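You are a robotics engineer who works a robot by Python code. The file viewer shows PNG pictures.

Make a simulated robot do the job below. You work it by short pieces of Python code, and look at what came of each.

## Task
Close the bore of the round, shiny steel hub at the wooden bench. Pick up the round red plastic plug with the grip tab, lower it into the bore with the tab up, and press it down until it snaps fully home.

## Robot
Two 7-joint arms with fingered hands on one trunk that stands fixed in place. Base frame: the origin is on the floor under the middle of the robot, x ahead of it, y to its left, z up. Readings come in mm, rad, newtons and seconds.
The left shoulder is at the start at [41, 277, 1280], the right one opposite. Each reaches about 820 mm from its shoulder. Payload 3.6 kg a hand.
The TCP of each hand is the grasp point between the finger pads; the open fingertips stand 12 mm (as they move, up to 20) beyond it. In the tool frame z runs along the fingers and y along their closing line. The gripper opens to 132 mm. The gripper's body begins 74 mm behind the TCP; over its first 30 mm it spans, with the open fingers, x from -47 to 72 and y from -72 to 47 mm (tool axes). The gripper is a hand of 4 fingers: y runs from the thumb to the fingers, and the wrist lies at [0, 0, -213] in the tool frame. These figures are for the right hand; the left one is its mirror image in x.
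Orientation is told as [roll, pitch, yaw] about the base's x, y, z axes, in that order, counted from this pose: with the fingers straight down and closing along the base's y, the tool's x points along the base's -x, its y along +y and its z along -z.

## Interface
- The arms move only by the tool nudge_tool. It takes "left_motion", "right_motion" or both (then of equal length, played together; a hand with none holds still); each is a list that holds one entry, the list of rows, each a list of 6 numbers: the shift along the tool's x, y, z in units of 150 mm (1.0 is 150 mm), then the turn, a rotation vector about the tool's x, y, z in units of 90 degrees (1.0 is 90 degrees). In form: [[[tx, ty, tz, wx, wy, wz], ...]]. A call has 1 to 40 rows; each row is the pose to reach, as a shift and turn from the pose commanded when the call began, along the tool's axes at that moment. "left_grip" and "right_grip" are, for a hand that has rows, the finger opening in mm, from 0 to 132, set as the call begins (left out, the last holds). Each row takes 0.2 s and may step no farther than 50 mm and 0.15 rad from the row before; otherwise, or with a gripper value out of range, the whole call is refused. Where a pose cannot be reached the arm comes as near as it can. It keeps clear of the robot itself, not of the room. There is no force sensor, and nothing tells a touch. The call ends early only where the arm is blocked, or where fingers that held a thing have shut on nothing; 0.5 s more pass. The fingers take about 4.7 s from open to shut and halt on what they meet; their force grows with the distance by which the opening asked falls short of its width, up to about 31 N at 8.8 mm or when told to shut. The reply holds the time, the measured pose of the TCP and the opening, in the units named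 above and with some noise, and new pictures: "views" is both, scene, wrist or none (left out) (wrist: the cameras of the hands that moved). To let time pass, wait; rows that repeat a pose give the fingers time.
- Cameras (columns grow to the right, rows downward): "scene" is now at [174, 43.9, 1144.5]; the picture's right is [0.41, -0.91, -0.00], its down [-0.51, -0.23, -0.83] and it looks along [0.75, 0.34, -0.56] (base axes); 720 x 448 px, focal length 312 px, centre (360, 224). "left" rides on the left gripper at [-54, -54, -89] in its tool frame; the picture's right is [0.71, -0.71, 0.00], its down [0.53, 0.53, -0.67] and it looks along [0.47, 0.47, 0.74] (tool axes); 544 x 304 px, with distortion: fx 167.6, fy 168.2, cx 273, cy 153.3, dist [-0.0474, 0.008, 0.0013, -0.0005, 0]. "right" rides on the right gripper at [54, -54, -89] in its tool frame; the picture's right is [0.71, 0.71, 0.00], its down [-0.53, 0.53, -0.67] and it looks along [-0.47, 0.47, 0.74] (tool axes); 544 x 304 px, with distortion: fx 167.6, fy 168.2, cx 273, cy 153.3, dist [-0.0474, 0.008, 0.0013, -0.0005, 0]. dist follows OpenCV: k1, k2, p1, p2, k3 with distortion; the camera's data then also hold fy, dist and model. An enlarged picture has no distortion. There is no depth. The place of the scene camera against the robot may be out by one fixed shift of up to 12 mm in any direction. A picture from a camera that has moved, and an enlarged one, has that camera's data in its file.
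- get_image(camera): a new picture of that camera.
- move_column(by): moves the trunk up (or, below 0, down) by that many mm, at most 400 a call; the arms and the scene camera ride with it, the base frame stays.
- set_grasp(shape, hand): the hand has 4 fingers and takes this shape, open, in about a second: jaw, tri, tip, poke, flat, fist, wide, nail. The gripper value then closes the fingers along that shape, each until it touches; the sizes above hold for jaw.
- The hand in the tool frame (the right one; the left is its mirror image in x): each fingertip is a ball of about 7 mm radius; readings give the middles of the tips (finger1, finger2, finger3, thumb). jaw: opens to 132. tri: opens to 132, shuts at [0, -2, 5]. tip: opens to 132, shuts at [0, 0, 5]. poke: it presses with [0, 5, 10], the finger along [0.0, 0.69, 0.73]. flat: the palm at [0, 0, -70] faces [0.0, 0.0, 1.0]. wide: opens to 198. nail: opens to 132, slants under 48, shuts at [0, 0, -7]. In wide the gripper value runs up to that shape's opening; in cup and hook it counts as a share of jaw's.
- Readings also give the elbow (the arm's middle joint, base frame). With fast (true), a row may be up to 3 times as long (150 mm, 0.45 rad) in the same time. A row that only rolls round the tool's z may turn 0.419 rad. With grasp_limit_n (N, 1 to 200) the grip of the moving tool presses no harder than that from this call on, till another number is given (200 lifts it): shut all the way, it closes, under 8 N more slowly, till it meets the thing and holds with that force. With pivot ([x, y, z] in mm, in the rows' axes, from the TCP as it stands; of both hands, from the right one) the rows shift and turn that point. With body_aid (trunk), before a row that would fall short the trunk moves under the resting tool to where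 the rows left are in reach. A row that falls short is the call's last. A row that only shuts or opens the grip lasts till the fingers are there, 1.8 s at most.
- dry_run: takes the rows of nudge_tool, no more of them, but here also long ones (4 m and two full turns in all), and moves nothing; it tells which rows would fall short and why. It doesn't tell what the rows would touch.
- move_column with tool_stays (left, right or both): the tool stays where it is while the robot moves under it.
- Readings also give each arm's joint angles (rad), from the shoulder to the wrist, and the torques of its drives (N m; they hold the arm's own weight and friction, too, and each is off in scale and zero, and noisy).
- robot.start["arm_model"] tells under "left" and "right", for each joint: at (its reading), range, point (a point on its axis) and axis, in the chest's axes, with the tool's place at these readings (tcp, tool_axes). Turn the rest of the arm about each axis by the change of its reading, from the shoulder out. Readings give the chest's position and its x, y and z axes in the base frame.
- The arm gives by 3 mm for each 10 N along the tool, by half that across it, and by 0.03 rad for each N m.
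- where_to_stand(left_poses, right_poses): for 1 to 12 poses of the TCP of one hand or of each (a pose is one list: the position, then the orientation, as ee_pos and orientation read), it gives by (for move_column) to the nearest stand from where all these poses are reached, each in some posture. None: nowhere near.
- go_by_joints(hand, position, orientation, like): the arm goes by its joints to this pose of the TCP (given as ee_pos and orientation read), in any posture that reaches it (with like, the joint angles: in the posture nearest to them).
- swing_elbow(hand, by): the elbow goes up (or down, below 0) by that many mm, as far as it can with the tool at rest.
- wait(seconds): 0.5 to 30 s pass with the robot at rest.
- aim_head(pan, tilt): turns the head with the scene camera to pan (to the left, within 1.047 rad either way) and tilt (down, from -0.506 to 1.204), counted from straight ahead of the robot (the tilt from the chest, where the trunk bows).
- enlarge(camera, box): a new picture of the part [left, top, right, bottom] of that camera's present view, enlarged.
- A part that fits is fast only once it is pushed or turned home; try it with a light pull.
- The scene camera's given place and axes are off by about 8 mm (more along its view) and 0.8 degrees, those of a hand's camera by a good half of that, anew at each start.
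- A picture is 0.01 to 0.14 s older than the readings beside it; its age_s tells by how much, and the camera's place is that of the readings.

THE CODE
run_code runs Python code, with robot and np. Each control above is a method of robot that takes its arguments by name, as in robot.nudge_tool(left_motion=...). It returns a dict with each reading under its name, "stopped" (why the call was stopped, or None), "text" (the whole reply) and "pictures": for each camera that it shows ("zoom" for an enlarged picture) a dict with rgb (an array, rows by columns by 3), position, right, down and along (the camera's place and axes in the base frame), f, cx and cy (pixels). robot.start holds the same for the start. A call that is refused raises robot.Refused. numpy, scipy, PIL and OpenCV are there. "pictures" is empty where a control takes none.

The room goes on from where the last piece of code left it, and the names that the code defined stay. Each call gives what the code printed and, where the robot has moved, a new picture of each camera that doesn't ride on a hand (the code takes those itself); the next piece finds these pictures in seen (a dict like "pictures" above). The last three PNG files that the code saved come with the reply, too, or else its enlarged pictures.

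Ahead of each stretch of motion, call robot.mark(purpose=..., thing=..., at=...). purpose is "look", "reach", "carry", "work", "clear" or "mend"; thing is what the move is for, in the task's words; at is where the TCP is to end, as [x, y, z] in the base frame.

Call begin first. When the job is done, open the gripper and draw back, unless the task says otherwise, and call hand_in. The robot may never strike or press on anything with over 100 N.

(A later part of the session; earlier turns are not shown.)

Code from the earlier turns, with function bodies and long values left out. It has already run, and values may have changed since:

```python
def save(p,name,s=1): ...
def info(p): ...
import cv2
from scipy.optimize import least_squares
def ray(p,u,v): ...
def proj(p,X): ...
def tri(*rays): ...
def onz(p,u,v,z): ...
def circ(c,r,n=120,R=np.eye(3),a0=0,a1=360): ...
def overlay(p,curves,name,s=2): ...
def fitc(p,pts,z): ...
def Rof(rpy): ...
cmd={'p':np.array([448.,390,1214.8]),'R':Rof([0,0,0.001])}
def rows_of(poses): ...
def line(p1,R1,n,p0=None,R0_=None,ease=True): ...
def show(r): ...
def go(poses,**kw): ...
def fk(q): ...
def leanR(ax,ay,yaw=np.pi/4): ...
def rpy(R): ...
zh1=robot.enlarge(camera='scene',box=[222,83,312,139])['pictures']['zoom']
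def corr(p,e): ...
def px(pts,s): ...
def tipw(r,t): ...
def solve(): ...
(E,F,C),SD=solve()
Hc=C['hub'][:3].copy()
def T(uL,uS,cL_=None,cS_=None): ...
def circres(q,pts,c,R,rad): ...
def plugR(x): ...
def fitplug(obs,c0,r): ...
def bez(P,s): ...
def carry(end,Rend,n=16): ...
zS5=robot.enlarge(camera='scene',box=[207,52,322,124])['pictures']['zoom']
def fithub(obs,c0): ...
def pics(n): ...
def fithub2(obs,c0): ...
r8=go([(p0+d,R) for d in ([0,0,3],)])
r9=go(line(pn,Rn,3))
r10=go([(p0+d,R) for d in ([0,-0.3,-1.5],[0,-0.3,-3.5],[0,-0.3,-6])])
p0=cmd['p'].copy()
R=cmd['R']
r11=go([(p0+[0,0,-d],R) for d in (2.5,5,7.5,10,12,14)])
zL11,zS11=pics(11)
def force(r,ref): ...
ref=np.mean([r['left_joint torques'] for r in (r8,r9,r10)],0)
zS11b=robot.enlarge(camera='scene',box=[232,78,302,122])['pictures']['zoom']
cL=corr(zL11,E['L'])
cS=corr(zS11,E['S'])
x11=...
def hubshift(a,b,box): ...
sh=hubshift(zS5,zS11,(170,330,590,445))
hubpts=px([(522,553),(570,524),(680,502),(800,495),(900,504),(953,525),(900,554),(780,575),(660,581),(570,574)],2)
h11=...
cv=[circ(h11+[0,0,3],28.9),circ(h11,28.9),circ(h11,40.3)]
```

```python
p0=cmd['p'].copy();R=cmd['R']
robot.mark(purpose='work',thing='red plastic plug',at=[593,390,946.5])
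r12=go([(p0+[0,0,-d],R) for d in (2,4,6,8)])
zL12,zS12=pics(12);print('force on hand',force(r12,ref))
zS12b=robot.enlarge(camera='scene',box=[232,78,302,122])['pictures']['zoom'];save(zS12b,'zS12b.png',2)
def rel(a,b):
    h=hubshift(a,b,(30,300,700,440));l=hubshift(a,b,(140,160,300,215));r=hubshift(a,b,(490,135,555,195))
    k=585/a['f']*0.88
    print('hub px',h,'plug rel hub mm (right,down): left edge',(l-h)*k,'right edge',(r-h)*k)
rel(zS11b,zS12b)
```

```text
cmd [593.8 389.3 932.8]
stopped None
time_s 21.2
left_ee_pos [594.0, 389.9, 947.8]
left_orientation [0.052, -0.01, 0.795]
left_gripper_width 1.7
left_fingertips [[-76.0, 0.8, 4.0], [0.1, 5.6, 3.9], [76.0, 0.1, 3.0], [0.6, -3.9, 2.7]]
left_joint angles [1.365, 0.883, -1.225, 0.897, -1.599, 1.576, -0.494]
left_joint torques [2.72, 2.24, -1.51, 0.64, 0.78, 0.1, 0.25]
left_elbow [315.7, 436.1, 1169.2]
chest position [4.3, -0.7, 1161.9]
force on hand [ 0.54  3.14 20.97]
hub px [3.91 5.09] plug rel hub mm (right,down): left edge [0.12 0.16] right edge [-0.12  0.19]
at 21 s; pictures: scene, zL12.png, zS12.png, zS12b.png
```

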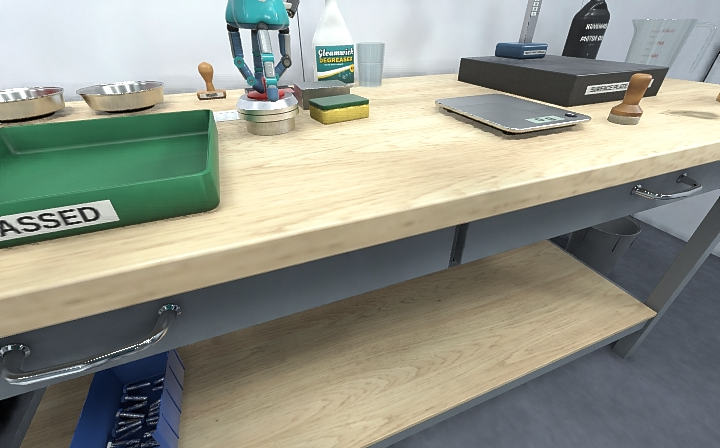

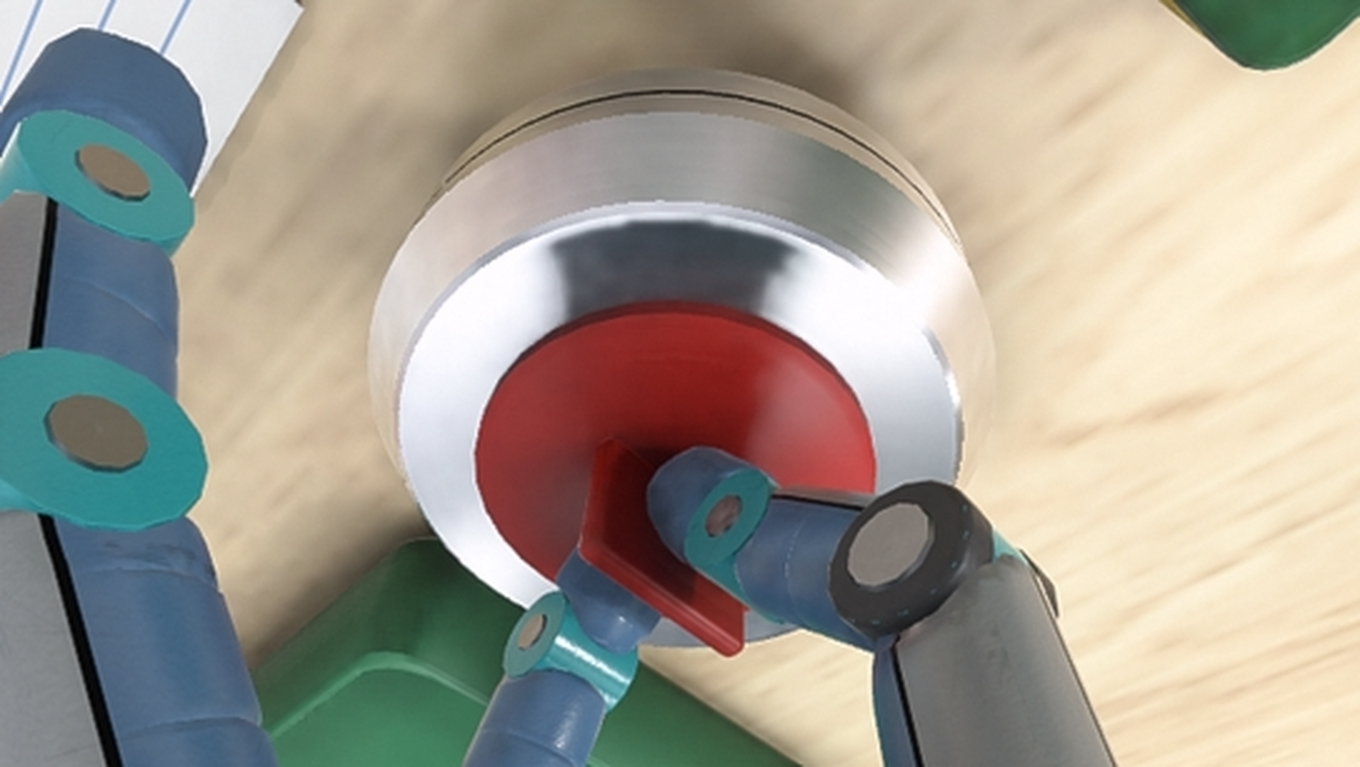

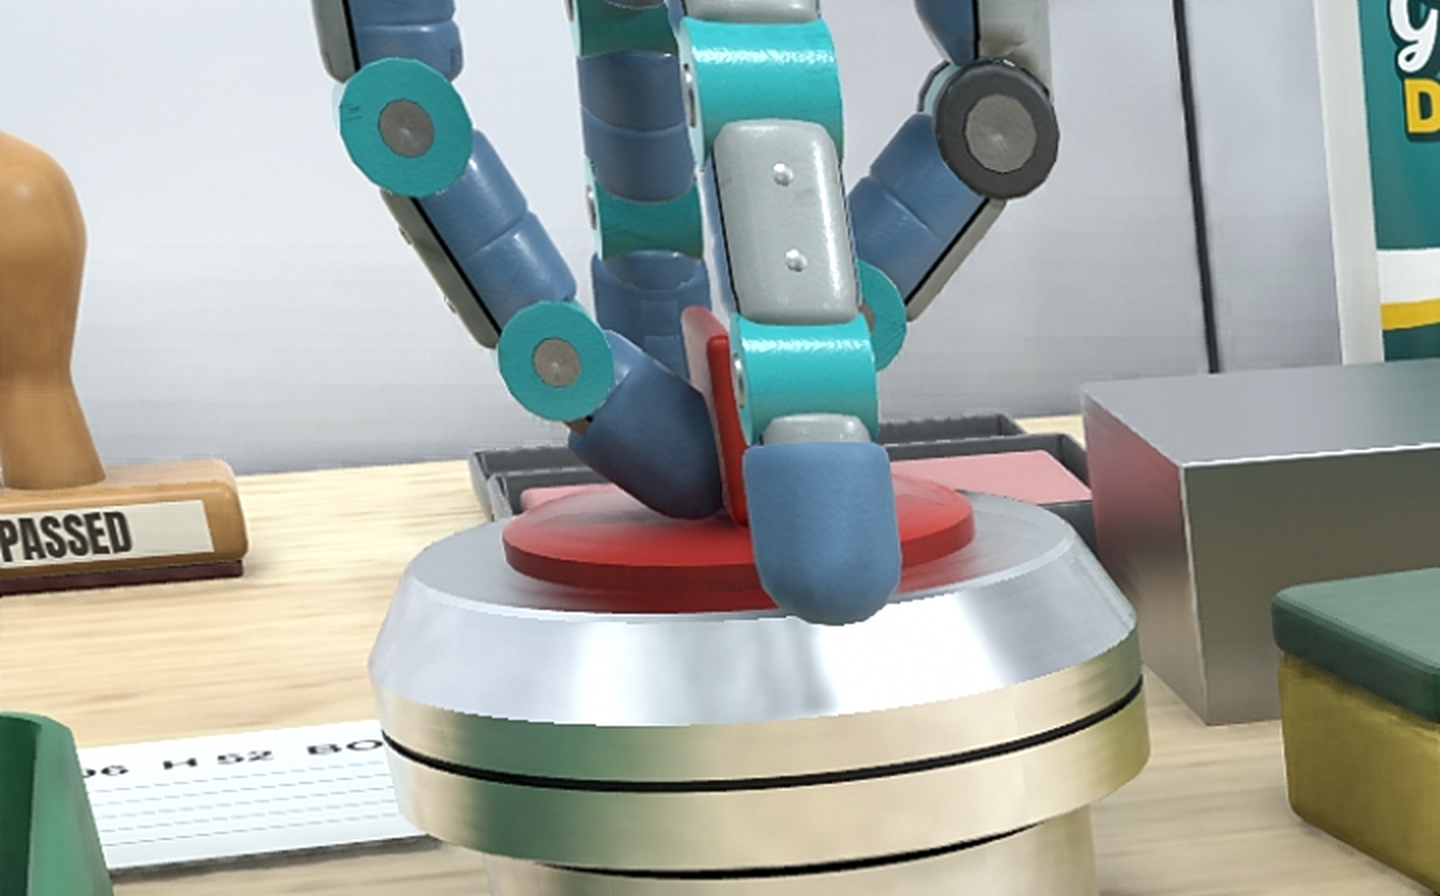

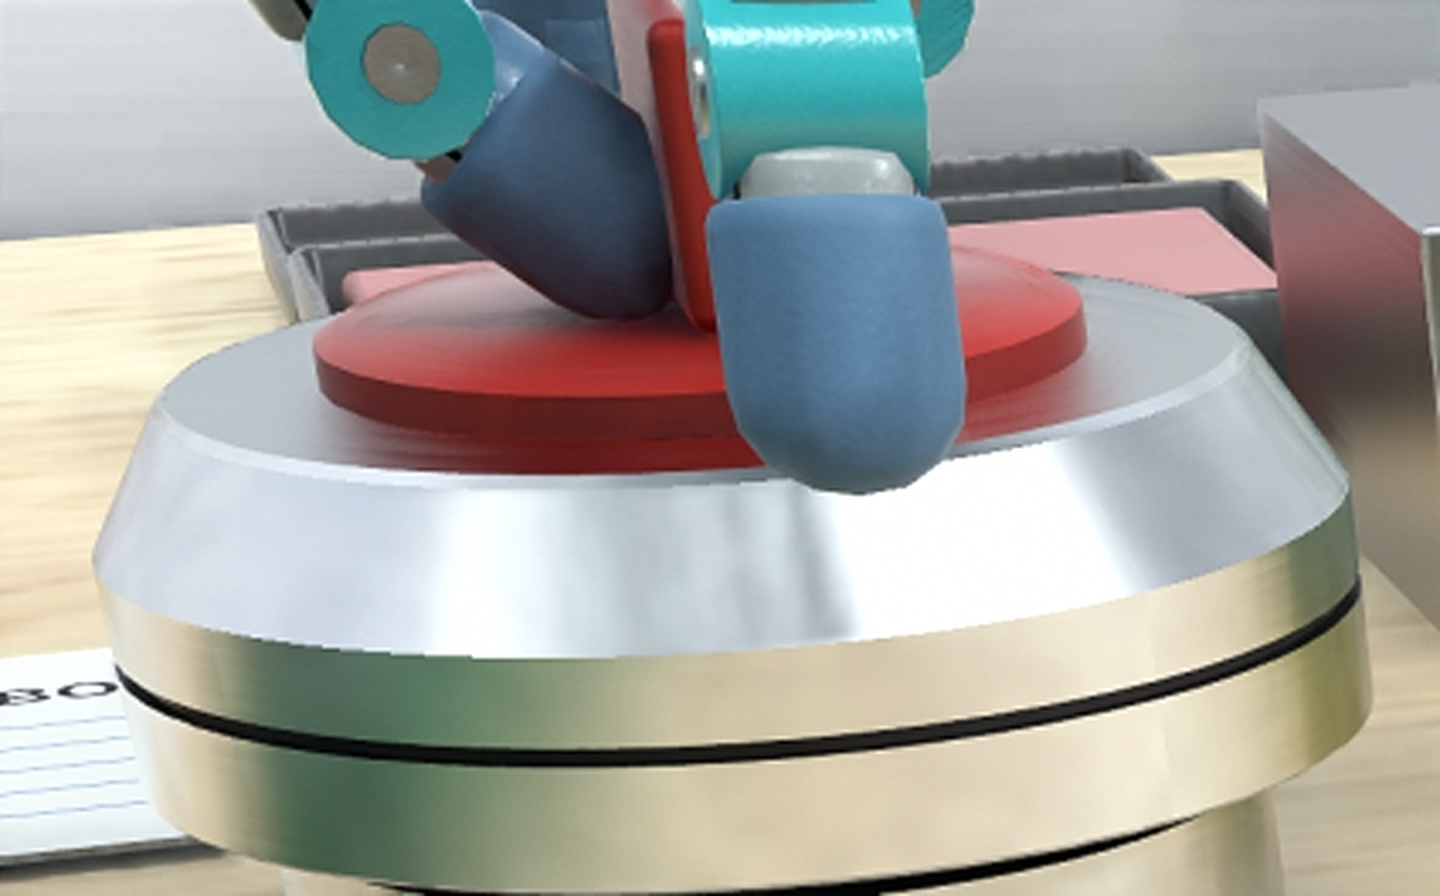

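```python
from scipy.ndimage import map_coordinates,gaussian_filter
def edgepts(q,c,rad,angs,w=4):
    im=gaussian_filter(q['rgb'].astype(float),(0.8,0.8,0));out=[]
    for a in np.radians(angs):
        p=proj(q,c+rad*np.array([np.cos(a),np.sin(a),0]))[0];p2=proj(q,c+rad*np.array([np.cos(a+.01),np.sin(a+.01),0]))[0]
        t=(p2-p)/np.linalg.norm(p2-p);n=np.array([-t[1],t[0]]);s=np.arange(-w,w+.01,.1)
        P=p+s[:,None]*n
        v=np.stack([map_coordinates(im[...,k],[P[:,1],P[:,0]],order=3) for k in range(3)],1)
        g=np.linalg.norm(np.gradient(v,axis=0),axis=1);i=g.argmax()
        if 2<i<len(s)-3:out.append(P[i])
    return np.array(out)
vd=np.arctan2(390-44,592-174);vdeg=np.degrees(vd);lat=np.array([-np.sin(vd),np.cos(vd),0])
def fitring(q,c0,rad,angs,w=4,it=3):
    c=np.array(c0,float)
    for _ in range(it):
        pts=edgepts(q,c,rad,vdeg+np.array(angs),w)
        s=least_squares(lambda x:circres(q,pts,c+x[0]*lat+[0,0,x[1]],np.eye(3),x[2]),[0,0,rad],loss='soft_l1',f_scale=.1)
        c=c+s.x[0]*lat+[0,0,s.x[1]];rad=s.x[2]
    return c,round(rad,2),len(pts),np.median(abs(s.fun)).round(2)
c0=np.array([592.2,389.3,930.7])
qa=corr(zh1,E['S']);qb=corr(zS12b,E['S'])
ch=fitring(qa,c0,26.3,range(0,360,10));sa=fitring(qa,c0-[0,0,10],48.3,range(100,261,8),w=5)
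print('bare: chamfer',ch,'shoulder',sa)
ft=fitring(qb,c0+[0,0,3.3],28.9,list(range(40,175,6))+list(range(235,315,6)))
fb=fitring(qb,c0+[0,0,.3],28.9,list(range(92,150,4))+list(range(232,268,4)))
sb=fitring(qb,c0-[0,0,10],48.3,range(100,261,8),w=6)
print('flange top',ft,'bottom',fb,'shoulder',sb)
off=sb[0][2]-sa[0][2];print('top above face',ft[0][2]-ch[0][2]-off,'gap',fb[0][2]-ch[0][2]-off)
overlay(qb,[circ(ft[0],ft[1]),circ(fb[0],fb[1]),circ(sb[0],sb[1])],'o1.png');overlay(qa,[circ(ch[0],ch[1]),circ(sa[0],sa[1])],'o2.png')
```

```text
bare: chamfer (array([592.26, 389.23, 930.63]), np.float64(26.22), 36, np.float64(0.12)) shoulder (array([592.27, 389.22, 920.32]), np.float64(48.0), 21, np.float64(0.03))
flange top (array([592.28, 389.2 , 934.36]), np.float64(28.96), 37, np.float64(0.08)) bottom (array([592.29, 389.19, 931.14]), np.float64(28.87), 23, np.float64(0.04)) shoulder (array([592.29, 389.19, 920.35]), np.float64(48.05), 21, np.float64(0.04))
top above face 3.703278878371293 gap 0.4903145043670065
at 21 s; pictures: o1.png, o2.png
```

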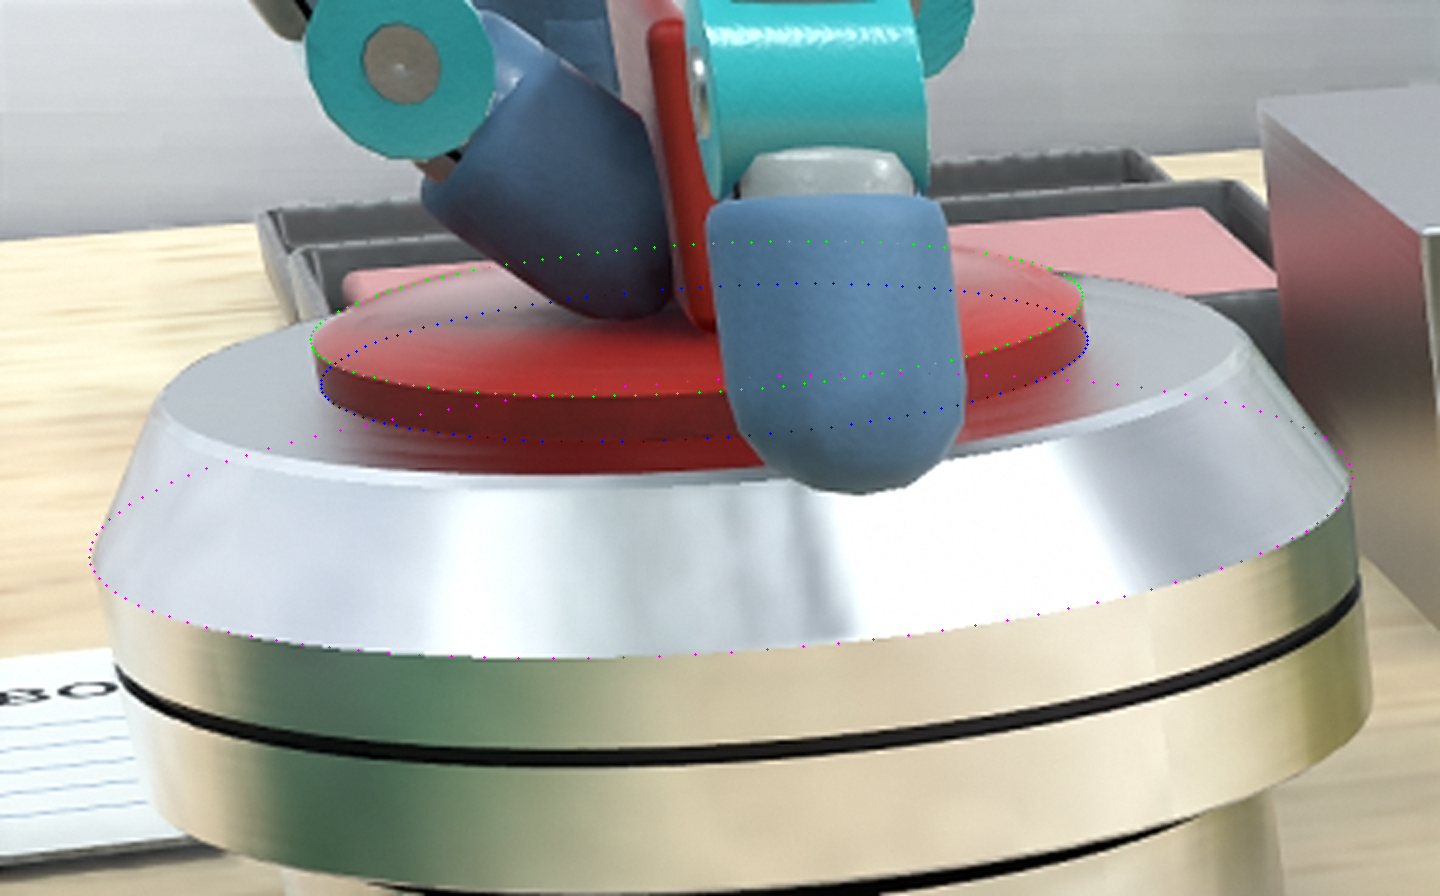

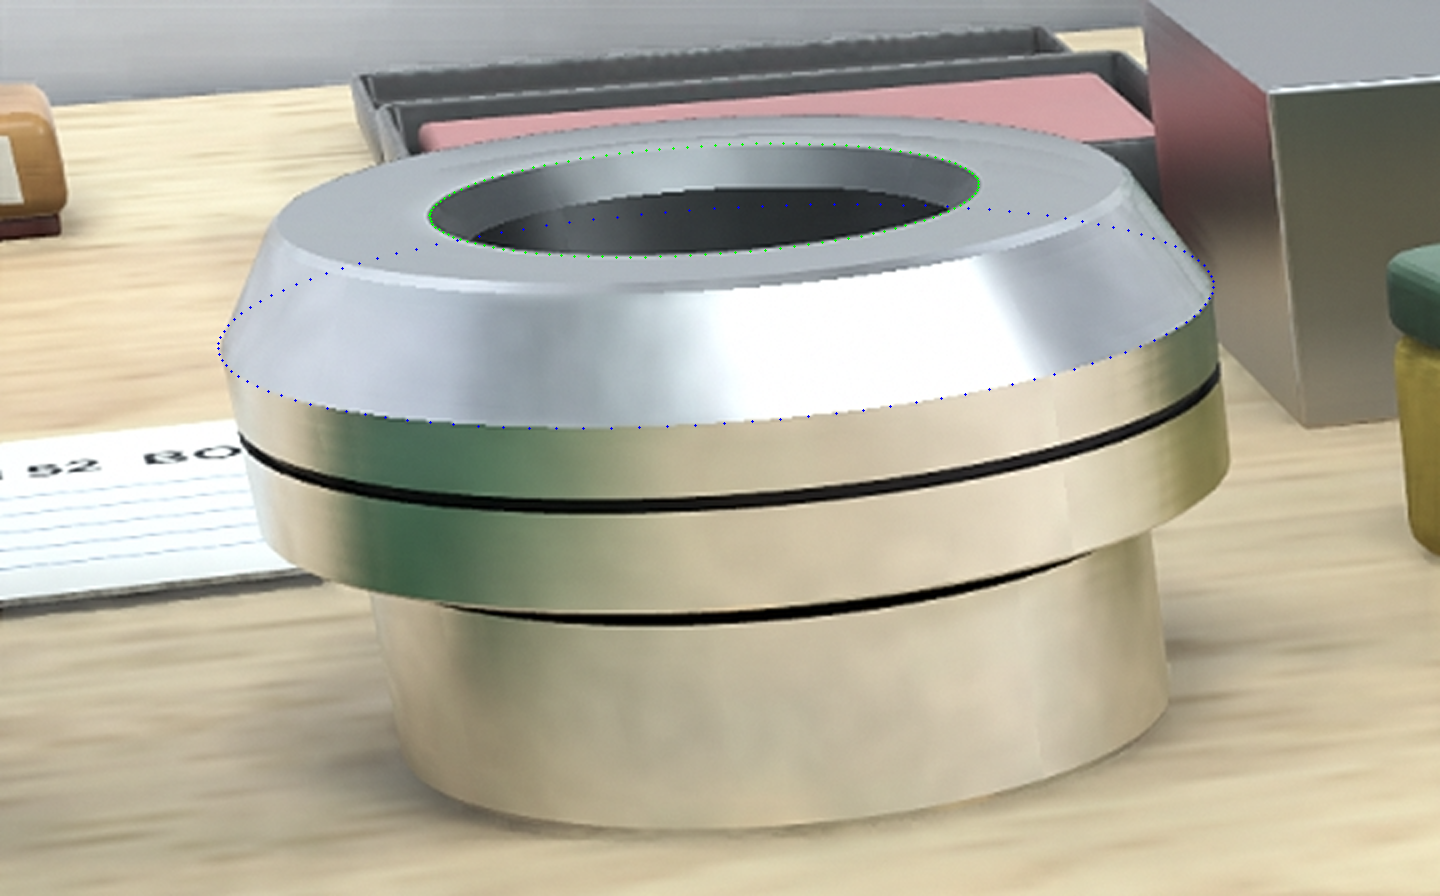

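```python
def gap(z):
    qb=corr(z,E['S'])
    sb=fitring(qb,c0-[0,0,10.3],48.0,range(100,261,8),w=7);d=sb[0]-sa[0]
    ft=fitring(qb,c0+d+[0,0,3.4],28.9,list(range(40,175,6))+list(range(235,315,6)),w=6)
    print('flange top above face',(ft[0]-ch[0]-d).round(2),ft[1:],sb)
p0=cmd['p'].copy();R=cmd['R']
robot.mark(purpose='work',thing='red plastic plug',at=[593,390,946.5])
r13=go([(p0+[0,0,-d],R) for d in (2,4,6,7.5,9)])
print('force on hand',force(r13,ref))
zS13b=robot.enlarge(camera='scene',box=[232,78,302,122])['pictures']['zoom'];save(zS13b,'zS13b.png',2)
rel(zS12b,zS13b);gap(zS11b);gap(zS12b);gap(zS13b)
```

```text
cmd [593.8 389.3 923.8]
stopped None
time_s 22.3
left_ee_pos [594.3, 390.4, 946.2]
left_orientation [0.047, -0.01, 0.796]
left_gripper_width 4.1
left_fingertips [[-76.0, 0.8, 4.0], [-0.1, 7.1, 3.1], [76.0, 0.1, 3.0], [0.6, -3.9, 2.7]]
left_joint angles [1.361, 0.881, -1.225, 0.892, -1.599, 1.569, -0.496]
left_joint torques [-2.45, -1.22, -3.91, 0.0, 0.53, -0.02, 0.2]
left_elbow [316.9, 434.8, 1172.6]
chest position [4.0, -1.3, 1163.3]
force on hand [-0.67  2.35 31.64]
hub px [1.65 3.46] plug rel hub mm (right,down): left edge [0.06 0.1 ] right edge [-0.1   0.16]
flange top above face [ 0.03 -0.03  3.73] (np.float64(28.96), 34, np.float64(0.08)) (array([592.28, 389.2 , 920.39]), np.float64(48.04), 21, np.float64(0.03))
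flange top above face [ 0.01 -0.01  3.73] (np.float64(29.06), 35, np.float64(0.05)) (array([592.29, 389.19, 920.35]), np.float64(48.05), 21, np.float64(0.04))
flange top above face [ 0.03 -0.03  3.72] (np.float64(29.0), 34, np.float64(0.05)) (array([592.27, 389.22, 920.34]), np.float64(48.06), 21, np.float64(0.04))
at 22 s; pictures: scene, zS13b.png
```

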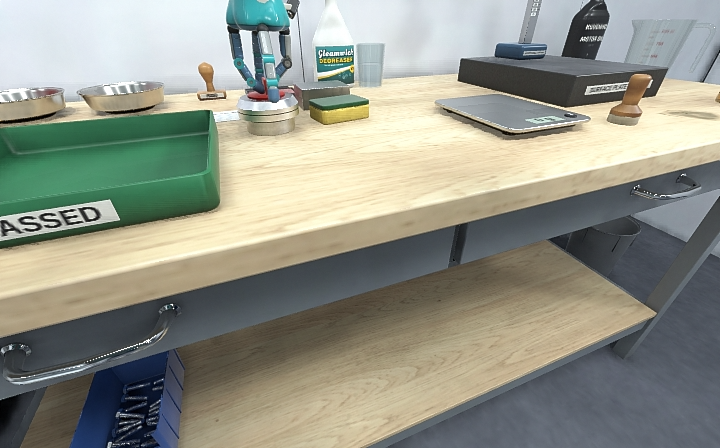

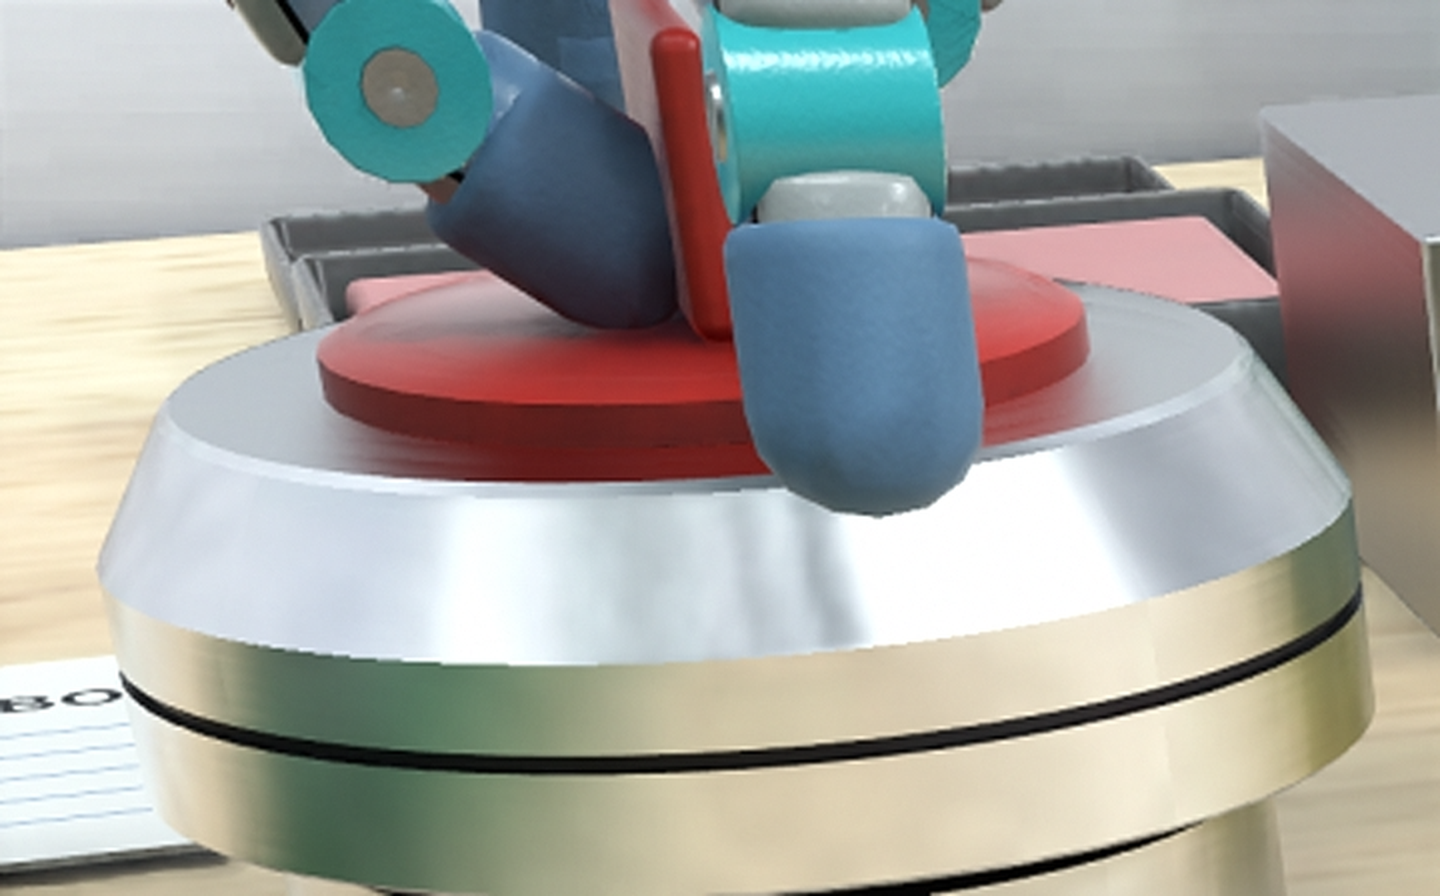

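```python
p0=cmd['p'].copy();R=cmd['R']
robot.mark(purpose='work',thing='red plastic plug',at=[593.8,389.3,951])
r14=go([(np.array([p0[0],p0[1],z]),R) for z in (928,935,942,947,949.5,951)])
print('force on hand',force(r14,ref))
zS14b=robot.enlarge(camera='scene',box=[232,78,302,122])['pictures']['zoom'];save(zS14b,'zS14b.png',2)
zL14,zS14=pics(14)
gap(zS14b)
```

```text
cmd [593.8 389.3 951. ]
stopped None
time_s 23.9
left_ee_pos [593.4, 389.2, 948.1]
left_orientation [0.059, 0.004, 0.793]
left_gripper_width 3.5
left_fingertips [[-76.0, 0.8, 4.0], [0.1, 6.9, 4.4], [76.0, 0.1, 3.0], [0.6, -3.9, 2.7]]
left_joint angles [1.37, 0.887, -1.227, 0.901, -1.59, 1.592, -0.492]
left_joint torques [16.84, 10.72, 3.19, -1.17, -0.32, 1.18, 0.19]
left_elbow [317.9, 432.9, 1172.8]
chest position [6.9, 0.4, 1161.9]
force on hand [ 3.67 -2.61 -6.88]
flange top above face [-0.02  0.02  3.79] (np.float64(29.03), 35, np.float64(0.06)) (array([592.  , 389.54, 920.26]), np.float64(48.07), 21, np.float64(0.04))
at 24 s; pictures: scene, zS14b.png, zL14.png, zS14.png
```

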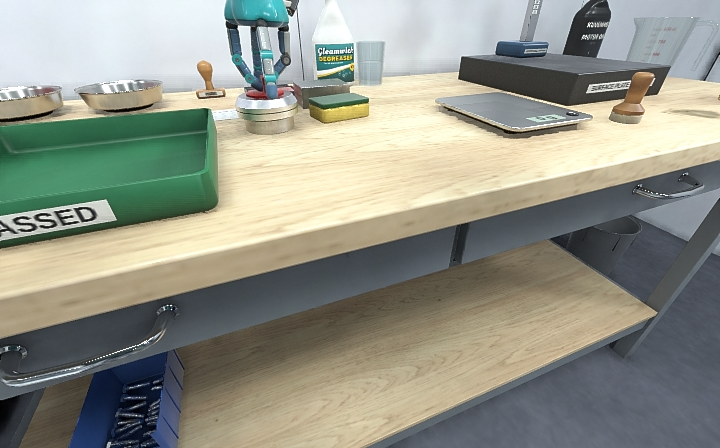

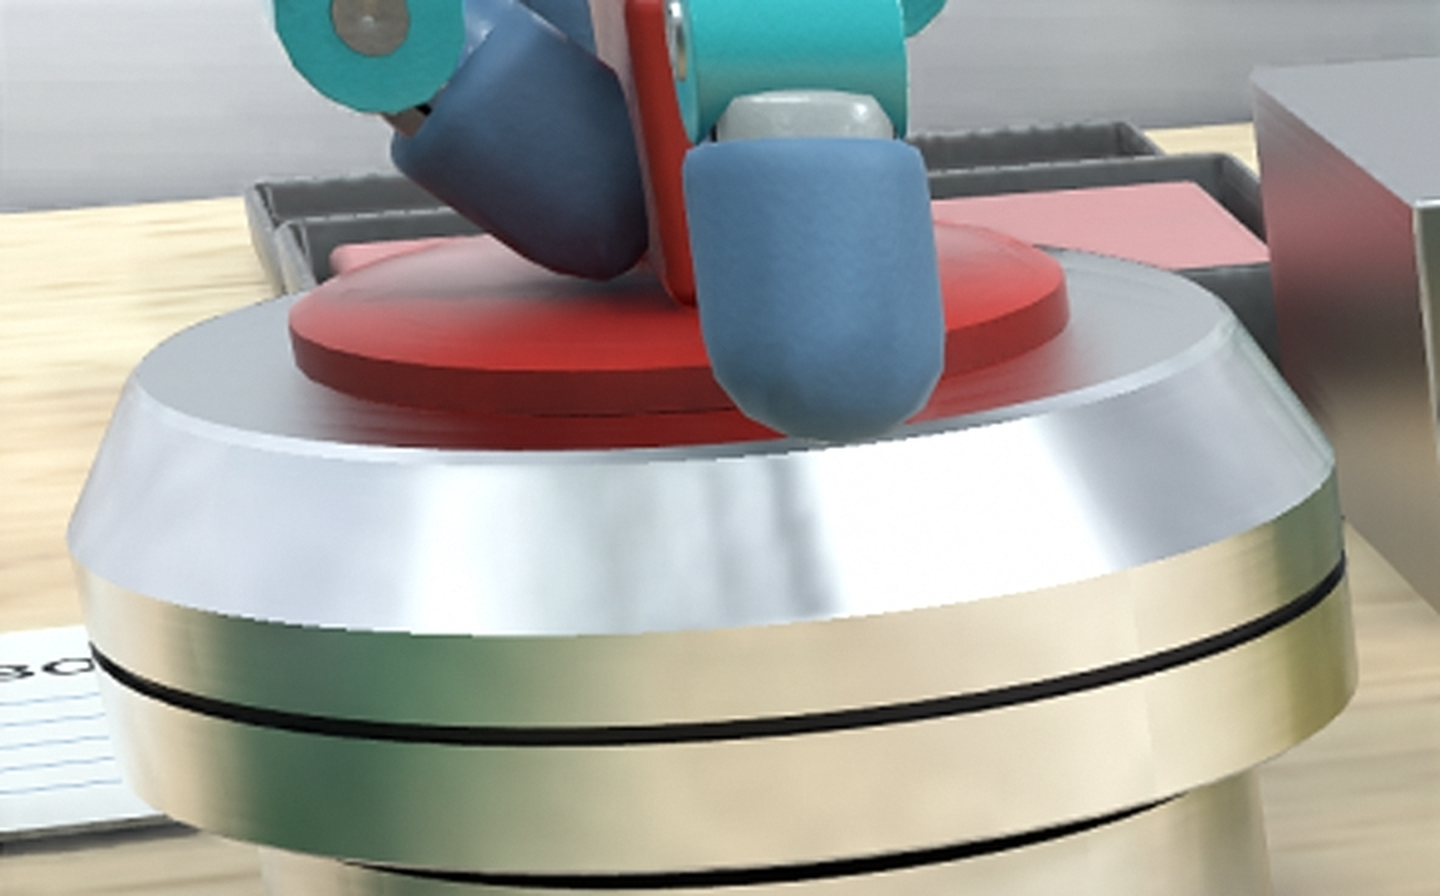

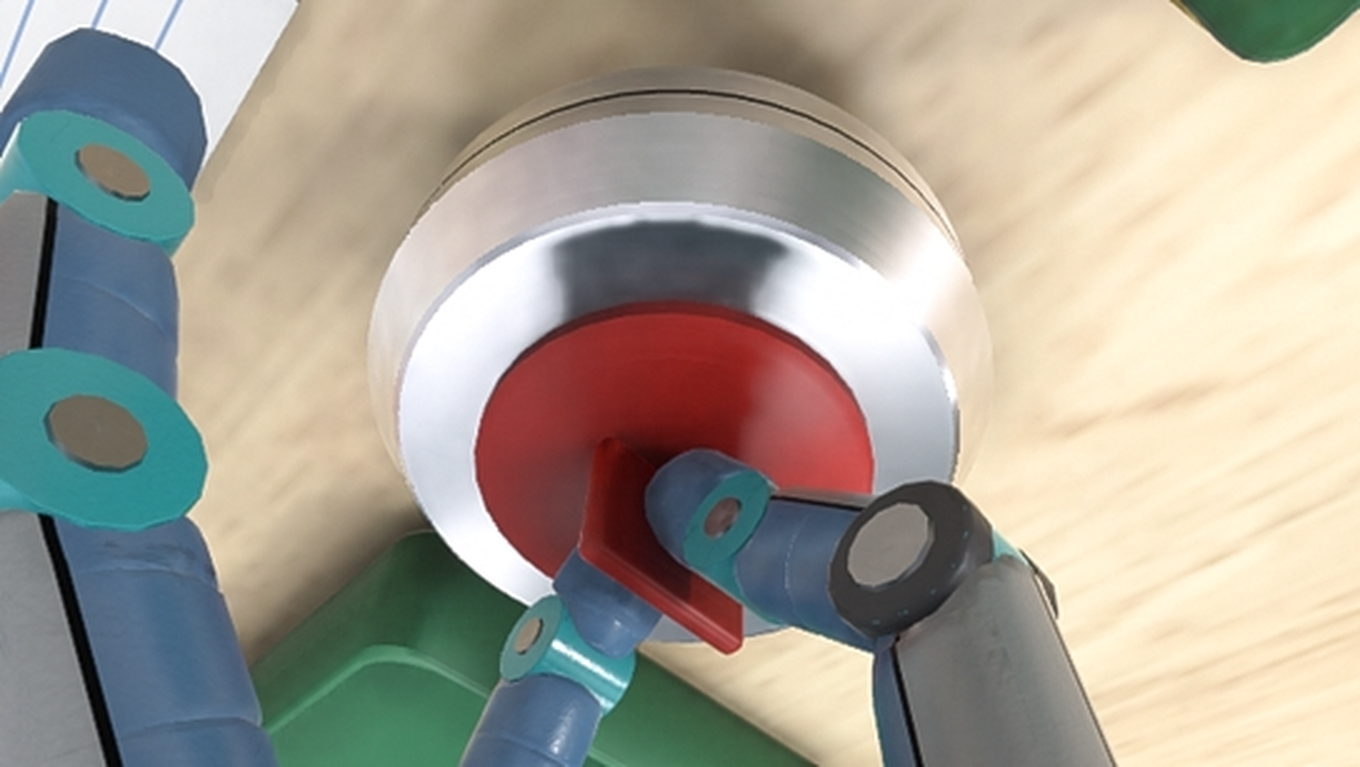

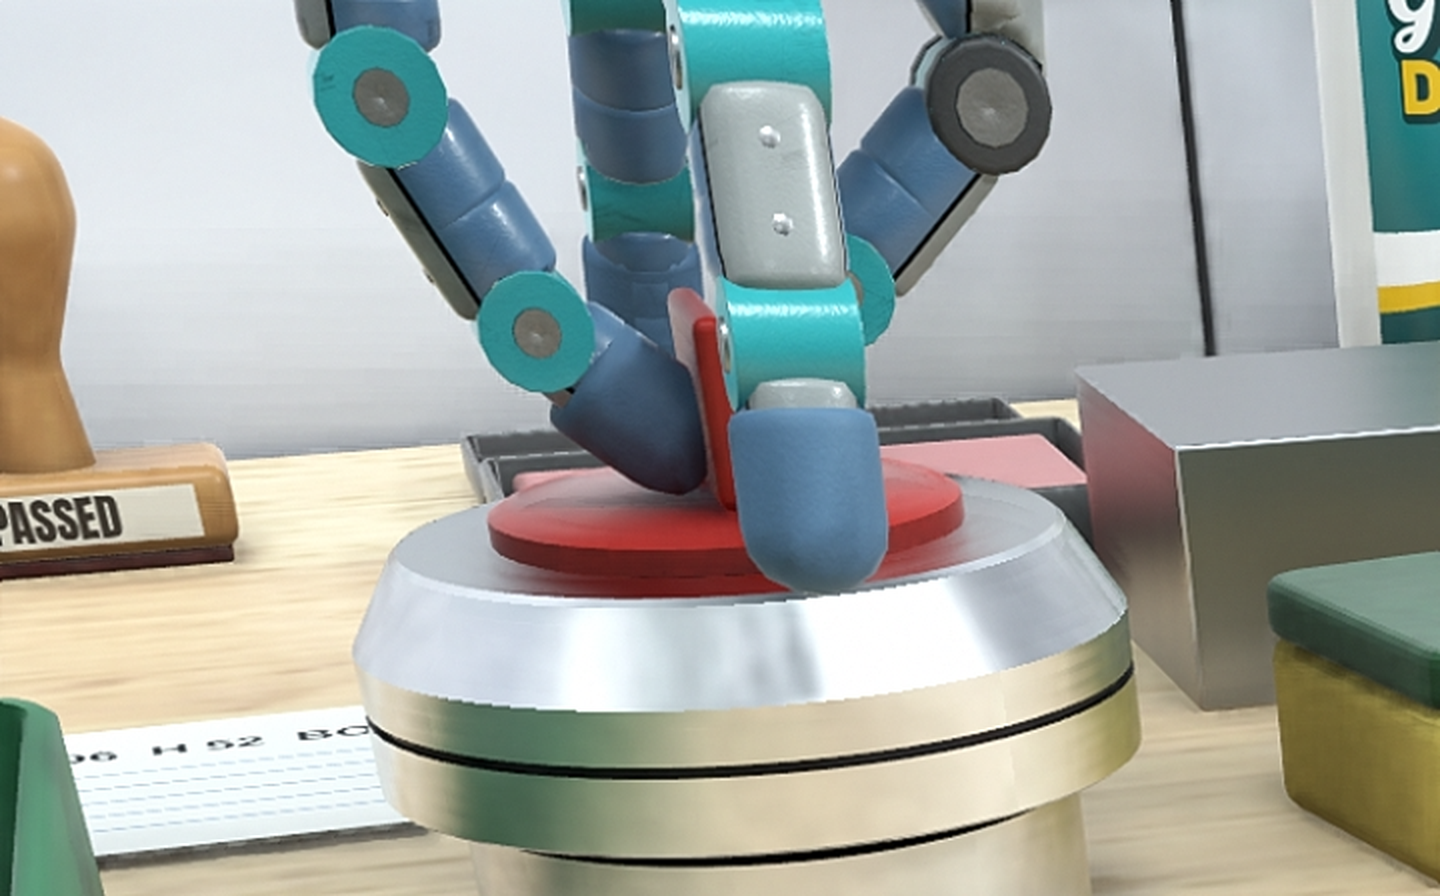

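```python
p0=cmd['p'].copy();R=cmd['R'];end=np.array([550,389,1070.])
robot.mark(purpose='clear',thing='red plastic plug',at=end.tolist())
path=[(p0+[0,0,-1.5],R),(p0+[0,0,-1.5],R),(p0+[0,0,-1],R),(p0,R)]
for i in range(1,9):
    s=0.5-0.5*np.cos(np.pi*i/8);path.append((bez([p0,p0+[0,0,90],end],s),R))
r15=go(path,left_grip=60)
zS15b=robot.enlarge(camera='scene',box=[232,78,302,122])['pictures']['zoom'];gap(zS15b)
z=robot.enlarge(camera='scene',box=[207,68,322,140])['pictures']['zoom'];save(z,'zS15.png',1.5)
L15=robot.get_image(camera='left')['pictures']['left'];save(L15,'L15.png',2)
```

```text
cmd [ 550.  389. 1070.]
stopped None
time_s 26.8
left_ee_pos [549.4, 393.0, 1071.7]
left_orientation [0.059, 0.0, 0.795]
left_gripper_width 60.1
left_fingertips [[-95.0, 1.1, -8.3], [-0.3, 35.8, 4.6], [95.7, 0.7, -9.8], [-0.2, -36.4, 5.3]]
left_joint angles [1.508, 1.089, -1.164, 1.173, -1.503, 1.805, -0.365]
left_joint torques [13.27, 6.89, 3.63, -0.57, 0.12, 0.15, 0.28]
left_elbow [286.9, 467.8, 1230.9]
chest position [6.0, -0.0, 1162.2]
flange top above face [-0.01  0.02  3.75] (np.float64(28.98), 37, np.float64(0.1)) (array([591.96, 389.59, 920.27]), np.float64(48.09), 21, np.float64(0.03))
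at 27 s; pictures: scene, zS15.png, L15.png
```

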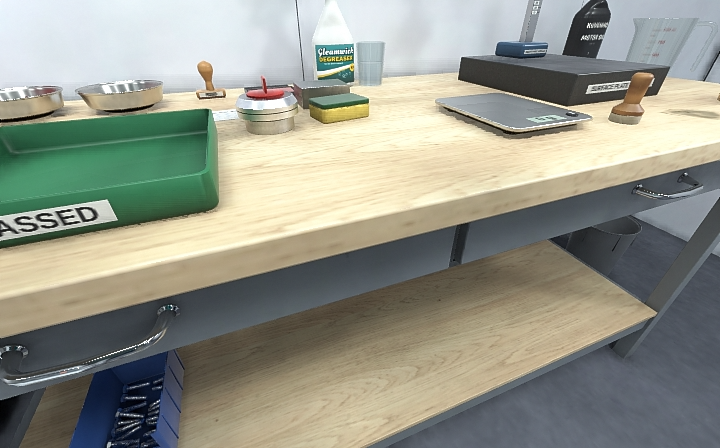

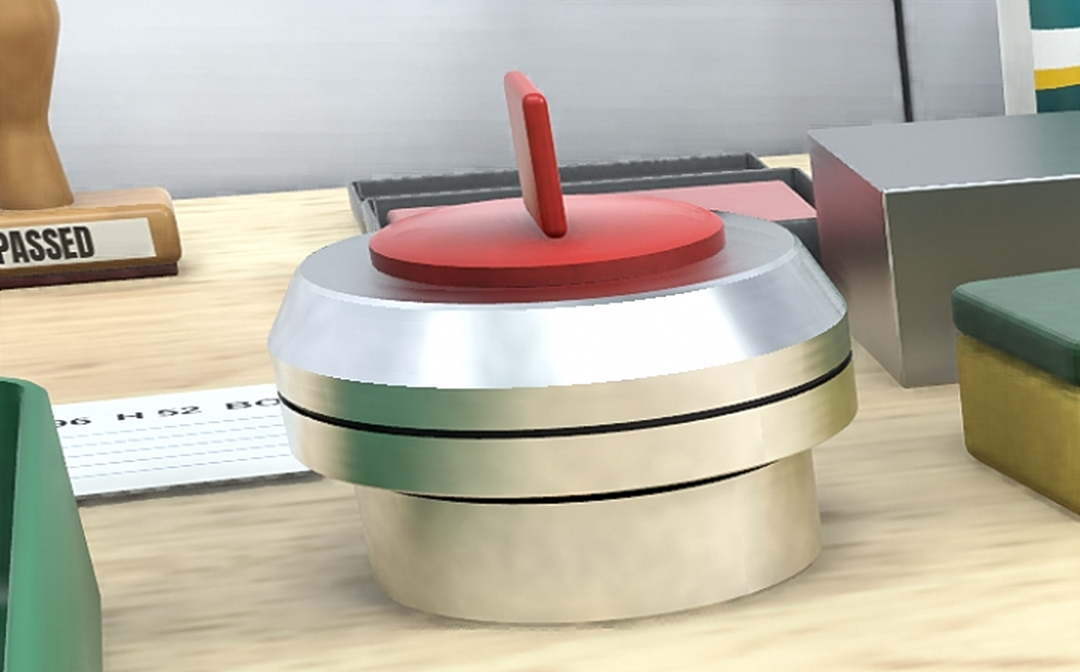

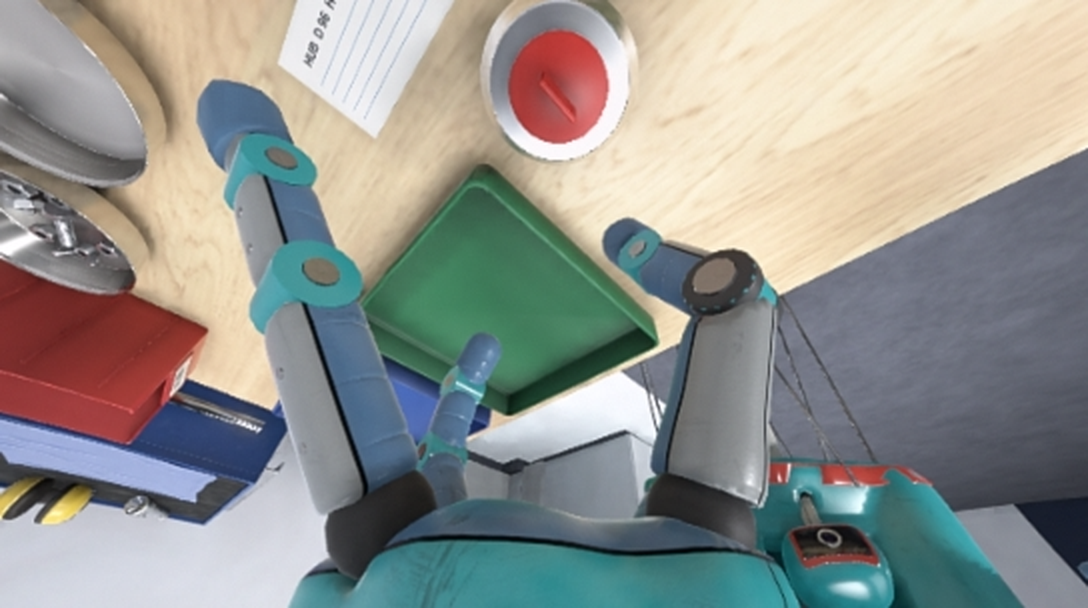

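Request:
hand_in()

```text
Handed in.
```

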